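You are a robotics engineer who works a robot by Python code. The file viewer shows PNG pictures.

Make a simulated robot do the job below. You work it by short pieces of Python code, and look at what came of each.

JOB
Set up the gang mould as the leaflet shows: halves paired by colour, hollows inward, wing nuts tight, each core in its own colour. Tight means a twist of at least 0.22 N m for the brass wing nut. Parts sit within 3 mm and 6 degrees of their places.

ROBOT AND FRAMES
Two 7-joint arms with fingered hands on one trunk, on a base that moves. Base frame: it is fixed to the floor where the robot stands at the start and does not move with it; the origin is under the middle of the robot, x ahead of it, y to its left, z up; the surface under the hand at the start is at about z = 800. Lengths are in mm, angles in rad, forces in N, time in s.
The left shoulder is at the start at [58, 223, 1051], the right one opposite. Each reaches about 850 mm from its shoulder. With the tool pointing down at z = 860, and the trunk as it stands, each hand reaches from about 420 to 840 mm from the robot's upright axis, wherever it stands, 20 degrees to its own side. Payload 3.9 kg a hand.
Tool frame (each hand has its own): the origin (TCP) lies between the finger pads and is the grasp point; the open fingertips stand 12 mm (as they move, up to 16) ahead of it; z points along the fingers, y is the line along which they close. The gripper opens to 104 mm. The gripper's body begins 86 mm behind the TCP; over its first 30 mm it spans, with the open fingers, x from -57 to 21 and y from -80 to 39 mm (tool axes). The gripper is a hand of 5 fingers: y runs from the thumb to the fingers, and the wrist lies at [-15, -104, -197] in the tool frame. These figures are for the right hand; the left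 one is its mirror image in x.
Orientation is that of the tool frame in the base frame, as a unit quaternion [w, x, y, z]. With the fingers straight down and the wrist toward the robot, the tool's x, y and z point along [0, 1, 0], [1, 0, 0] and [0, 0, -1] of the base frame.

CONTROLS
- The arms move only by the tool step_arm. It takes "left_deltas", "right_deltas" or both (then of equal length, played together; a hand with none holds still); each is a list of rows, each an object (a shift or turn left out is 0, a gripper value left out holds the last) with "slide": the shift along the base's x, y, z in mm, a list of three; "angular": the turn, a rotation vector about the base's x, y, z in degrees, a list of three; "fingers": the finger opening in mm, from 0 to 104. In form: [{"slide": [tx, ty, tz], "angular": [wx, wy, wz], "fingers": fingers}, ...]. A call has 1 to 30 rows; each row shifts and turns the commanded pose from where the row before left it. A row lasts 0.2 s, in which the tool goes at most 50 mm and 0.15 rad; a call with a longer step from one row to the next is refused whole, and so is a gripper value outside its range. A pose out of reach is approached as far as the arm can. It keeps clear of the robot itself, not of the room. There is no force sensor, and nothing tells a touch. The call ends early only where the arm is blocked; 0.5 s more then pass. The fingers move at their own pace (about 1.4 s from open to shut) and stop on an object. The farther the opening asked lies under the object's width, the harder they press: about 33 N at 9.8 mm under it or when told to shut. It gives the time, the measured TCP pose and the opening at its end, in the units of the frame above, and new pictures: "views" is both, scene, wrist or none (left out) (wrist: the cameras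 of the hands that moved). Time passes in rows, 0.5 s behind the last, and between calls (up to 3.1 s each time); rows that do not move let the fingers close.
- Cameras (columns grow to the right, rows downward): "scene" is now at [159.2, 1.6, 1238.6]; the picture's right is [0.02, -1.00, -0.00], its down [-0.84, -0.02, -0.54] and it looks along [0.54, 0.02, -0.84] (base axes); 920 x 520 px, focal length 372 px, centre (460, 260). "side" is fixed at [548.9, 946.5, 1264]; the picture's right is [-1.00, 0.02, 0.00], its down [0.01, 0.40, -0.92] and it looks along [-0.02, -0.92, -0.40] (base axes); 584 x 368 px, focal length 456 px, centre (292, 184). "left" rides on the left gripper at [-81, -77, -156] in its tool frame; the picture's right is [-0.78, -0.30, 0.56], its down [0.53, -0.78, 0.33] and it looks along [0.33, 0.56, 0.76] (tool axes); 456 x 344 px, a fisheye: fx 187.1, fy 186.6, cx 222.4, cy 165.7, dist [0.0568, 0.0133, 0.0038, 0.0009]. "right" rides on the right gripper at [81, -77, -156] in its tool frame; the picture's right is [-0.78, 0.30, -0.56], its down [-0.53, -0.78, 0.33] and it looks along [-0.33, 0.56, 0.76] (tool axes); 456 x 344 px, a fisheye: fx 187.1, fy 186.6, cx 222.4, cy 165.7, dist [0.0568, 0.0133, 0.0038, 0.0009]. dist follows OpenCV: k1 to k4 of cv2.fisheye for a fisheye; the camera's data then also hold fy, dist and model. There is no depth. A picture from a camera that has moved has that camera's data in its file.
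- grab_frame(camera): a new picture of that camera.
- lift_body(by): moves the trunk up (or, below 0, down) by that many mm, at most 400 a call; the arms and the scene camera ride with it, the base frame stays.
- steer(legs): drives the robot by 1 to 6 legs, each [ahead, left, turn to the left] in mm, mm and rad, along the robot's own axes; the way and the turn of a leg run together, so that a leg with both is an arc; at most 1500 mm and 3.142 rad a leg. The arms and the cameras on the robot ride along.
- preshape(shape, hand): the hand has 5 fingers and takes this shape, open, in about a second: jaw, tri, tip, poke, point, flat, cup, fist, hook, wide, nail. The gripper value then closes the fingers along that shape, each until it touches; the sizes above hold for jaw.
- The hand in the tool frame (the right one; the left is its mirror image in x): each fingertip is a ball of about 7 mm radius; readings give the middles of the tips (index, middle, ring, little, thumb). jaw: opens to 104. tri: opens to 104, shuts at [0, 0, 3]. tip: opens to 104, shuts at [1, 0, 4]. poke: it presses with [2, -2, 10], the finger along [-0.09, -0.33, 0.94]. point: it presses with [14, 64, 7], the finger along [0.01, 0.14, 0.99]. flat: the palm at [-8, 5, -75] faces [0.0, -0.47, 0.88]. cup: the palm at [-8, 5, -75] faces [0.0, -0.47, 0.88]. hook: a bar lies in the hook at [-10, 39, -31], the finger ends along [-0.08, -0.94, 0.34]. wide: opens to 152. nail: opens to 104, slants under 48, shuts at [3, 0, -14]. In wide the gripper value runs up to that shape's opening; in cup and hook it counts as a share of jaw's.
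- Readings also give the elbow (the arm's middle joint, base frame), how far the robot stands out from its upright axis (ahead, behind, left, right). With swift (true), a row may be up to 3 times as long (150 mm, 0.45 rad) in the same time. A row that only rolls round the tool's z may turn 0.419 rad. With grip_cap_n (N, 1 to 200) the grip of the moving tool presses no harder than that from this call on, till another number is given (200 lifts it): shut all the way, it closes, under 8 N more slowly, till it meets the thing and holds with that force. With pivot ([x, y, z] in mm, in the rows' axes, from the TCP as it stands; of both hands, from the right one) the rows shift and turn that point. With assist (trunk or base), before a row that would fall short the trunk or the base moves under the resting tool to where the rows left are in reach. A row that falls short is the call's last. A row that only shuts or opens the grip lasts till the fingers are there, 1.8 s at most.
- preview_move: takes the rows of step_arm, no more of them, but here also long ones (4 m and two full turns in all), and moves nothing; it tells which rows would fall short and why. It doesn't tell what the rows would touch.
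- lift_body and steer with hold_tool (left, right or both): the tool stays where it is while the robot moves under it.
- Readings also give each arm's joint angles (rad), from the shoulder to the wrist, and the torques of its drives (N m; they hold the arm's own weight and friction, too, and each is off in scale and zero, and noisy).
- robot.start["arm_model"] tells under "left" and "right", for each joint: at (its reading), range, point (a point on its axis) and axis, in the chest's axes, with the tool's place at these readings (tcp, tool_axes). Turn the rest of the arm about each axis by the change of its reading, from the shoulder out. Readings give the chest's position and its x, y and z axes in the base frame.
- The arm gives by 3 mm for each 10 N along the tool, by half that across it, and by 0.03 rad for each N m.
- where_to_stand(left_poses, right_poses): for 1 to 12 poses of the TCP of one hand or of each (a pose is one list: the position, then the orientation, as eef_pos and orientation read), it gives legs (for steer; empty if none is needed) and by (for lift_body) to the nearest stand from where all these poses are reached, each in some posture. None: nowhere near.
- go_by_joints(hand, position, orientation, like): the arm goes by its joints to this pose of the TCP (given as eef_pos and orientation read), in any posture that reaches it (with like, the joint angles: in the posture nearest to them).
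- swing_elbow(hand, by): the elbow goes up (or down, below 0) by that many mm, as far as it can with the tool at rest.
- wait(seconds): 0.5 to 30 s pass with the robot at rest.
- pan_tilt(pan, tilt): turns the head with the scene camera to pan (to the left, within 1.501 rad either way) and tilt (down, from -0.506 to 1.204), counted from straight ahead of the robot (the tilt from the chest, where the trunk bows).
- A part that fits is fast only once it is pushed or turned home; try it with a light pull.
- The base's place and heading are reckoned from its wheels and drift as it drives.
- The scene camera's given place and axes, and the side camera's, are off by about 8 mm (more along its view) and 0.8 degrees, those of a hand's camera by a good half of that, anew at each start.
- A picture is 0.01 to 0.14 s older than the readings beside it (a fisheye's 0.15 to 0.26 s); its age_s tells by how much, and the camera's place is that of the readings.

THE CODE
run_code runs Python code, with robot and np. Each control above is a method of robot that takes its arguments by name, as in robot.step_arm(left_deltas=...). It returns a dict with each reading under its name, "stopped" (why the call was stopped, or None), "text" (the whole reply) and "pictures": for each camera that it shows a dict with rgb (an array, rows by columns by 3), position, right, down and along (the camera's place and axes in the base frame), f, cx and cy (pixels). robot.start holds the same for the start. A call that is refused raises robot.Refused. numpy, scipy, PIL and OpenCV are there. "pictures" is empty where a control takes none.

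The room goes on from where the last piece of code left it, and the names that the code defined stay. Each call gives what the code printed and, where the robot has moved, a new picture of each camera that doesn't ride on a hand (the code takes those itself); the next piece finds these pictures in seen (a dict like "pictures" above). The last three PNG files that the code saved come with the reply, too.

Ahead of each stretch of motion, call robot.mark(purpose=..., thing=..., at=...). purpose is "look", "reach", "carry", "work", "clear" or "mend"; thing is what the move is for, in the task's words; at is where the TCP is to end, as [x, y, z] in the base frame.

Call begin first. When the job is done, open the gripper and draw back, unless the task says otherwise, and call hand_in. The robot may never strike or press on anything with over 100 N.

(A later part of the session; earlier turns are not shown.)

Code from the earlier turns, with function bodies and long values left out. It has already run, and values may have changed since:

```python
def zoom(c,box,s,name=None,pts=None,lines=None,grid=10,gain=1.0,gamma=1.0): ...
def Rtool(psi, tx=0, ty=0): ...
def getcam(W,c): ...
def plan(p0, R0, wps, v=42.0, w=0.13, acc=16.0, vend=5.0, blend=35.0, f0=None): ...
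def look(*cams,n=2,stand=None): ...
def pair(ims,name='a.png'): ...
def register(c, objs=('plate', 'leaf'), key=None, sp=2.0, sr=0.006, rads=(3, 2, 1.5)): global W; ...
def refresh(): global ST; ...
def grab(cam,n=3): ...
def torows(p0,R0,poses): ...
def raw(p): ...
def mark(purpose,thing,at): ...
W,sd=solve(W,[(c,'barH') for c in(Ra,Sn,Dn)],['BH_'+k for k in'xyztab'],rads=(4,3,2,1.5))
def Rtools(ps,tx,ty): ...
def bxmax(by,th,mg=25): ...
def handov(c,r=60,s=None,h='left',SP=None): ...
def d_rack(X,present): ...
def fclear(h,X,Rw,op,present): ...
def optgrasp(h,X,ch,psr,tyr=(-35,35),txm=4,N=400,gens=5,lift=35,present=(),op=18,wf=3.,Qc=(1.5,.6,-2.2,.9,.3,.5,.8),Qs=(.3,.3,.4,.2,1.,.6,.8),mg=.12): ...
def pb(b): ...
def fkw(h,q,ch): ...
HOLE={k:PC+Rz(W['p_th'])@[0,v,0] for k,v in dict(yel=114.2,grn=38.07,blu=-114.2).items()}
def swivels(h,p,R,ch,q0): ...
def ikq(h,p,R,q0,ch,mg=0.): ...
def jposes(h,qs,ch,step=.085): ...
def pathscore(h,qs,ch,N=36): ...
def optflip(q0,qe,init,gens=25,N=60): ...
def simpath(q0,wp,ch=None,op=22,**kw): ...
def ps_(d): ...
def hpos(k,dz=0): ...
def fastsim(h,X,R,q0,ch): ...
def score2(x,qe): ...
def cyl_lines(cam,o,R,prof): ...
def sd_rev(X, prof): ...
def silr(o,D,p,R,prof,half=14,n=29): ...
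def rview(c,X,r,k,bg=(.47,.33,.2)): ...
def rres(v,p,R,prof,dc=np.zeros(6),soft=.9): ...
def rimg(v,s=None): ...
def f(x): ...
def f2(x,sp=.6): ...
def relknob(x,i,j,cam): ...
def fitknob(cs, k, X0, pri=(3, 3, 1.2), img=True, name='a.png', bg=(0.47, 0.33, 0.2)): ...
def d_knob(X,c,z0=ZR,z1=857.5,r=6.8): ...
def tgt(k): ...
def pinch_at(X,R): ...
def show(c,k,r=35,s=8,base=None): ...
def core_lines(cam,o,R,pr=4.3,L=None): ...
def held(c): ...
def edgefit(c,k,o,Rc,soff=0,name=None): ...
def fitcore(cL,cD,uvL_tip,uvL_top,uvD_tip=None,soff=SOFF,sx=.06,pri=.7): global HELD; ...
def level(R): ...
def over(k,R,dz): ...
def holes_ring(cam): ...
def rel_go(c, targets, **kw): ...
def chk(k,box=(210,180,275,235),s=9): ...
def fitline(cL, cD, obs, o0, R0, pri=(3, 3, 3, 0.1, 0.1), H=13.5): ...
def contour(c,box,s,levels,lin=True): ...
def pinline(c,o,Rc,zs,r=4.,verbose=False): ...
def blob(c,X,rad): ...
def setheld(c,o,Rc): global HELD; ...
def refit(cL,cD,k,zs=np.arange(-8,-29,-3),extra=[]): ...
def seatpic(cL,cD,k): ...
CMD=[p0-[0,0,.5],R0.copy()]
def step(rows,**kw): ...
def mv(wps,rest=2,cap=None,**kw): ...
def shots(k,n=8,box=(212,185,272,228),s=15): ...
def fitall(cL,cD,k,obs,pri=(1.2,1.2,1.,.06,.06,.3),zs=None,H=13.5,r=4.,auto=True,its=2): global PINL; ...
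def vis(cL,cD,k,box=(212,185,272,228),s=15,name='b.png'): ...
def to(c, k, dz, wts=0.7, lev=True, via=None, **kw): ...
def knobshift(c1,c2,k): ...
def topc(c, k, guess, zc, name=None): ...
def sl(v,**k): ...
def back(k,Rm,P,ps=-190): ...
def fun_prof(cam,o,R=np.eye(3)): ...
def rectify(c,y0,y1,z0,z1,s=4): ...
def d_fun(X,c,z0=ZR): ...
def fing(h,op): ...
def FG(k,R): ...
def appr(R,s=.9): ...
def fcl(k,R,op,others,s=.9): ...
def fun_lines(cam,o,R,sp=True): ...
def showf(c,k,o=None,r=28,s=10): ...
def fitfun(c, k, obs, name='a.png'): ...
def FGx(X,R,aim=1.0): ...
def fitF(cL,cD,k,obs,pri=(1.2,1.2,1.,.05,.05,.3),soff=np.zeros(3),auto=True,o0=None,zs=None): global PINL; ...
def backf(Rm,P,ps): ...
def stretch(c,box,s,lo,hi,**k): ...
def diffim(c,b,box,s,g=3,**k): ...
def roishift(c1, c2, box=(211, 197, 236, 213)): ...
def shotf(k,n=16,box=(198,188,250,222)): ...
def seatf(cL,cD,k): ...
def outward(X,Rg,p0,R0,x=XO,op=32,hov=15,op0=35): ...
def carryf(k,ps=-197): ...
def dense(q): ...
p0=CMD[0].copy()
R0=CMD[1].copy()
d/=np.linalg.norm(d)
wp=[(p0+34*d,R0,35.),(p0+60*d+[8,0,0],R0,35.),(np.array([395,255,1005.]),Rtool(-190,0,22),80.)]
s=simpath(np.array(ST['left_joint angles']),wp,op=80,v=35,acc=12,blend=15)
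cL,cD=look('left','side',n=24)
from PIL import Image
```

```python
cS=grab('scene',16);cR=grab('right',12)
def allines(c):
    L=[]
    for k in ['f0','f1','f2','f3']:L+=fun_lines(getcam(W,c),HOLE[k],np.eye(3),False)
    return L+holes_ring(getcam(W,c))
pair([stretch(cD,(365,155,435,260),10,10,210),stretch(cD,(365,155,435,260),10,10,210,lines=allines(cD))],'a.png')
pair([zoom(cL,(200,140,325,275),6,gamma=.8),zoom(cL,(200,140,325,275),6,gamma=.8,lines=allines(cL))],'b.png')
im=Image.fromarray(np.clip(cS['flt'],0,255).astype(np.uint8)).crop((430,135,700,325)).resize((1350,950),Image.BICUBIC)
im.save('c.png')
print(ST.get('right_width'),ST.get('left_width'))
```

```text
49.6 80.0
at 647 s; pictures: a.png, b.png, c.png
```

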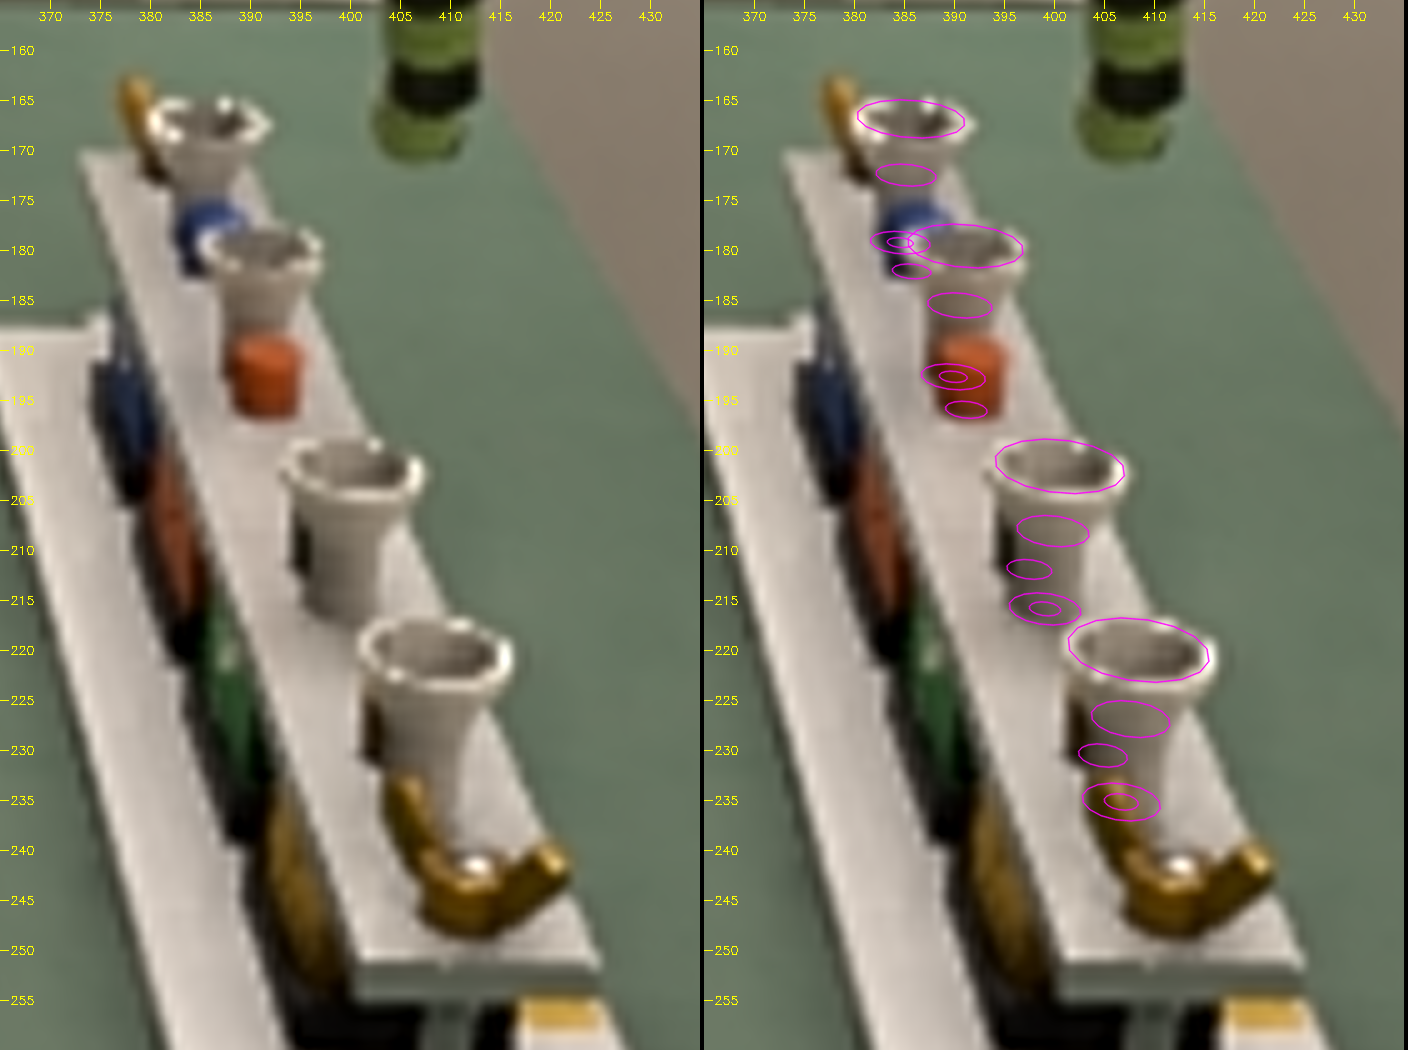

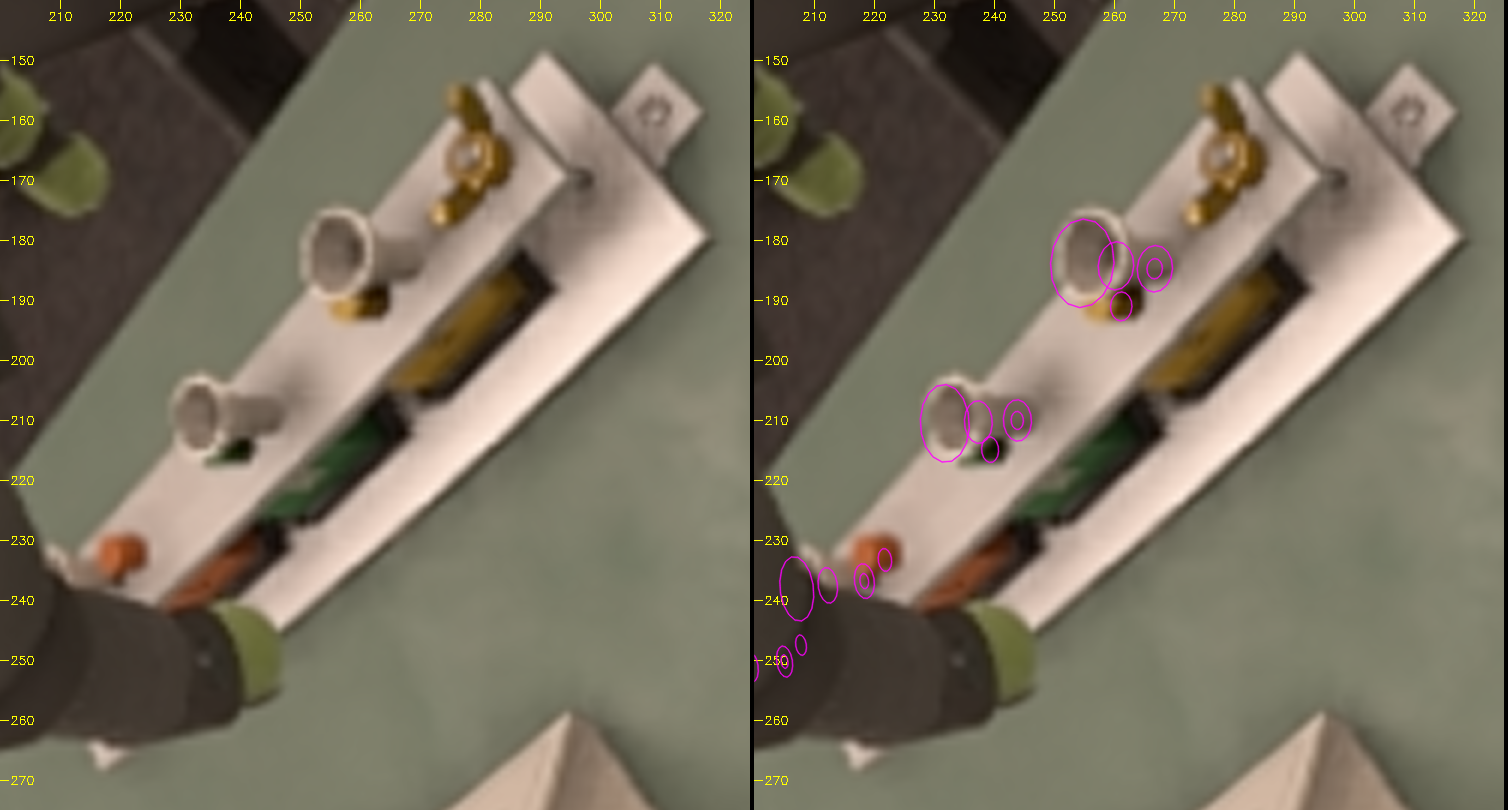

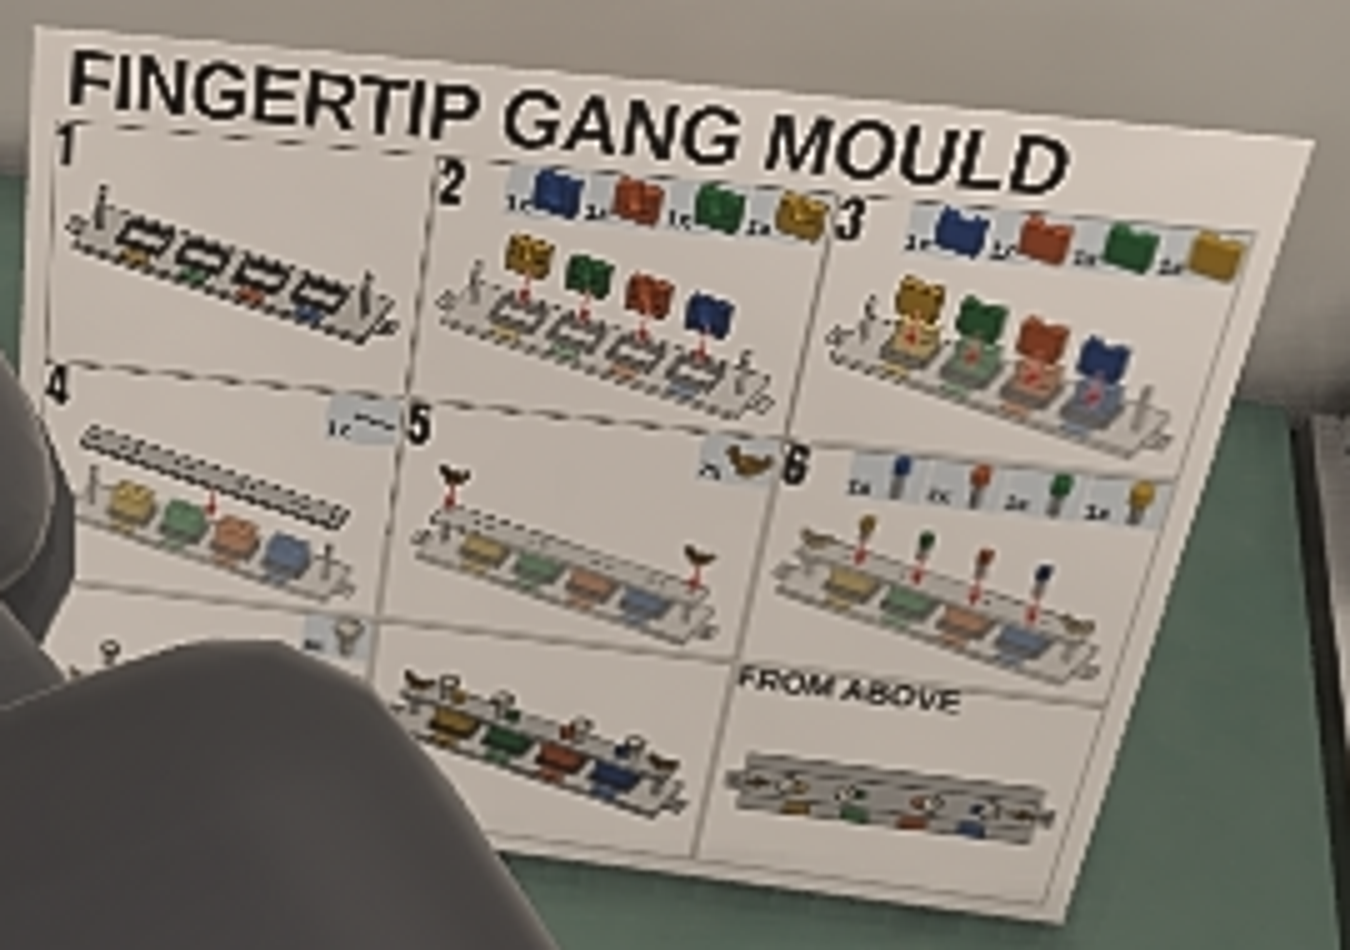

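Request:
hand_in()

```text
Handed in.
```

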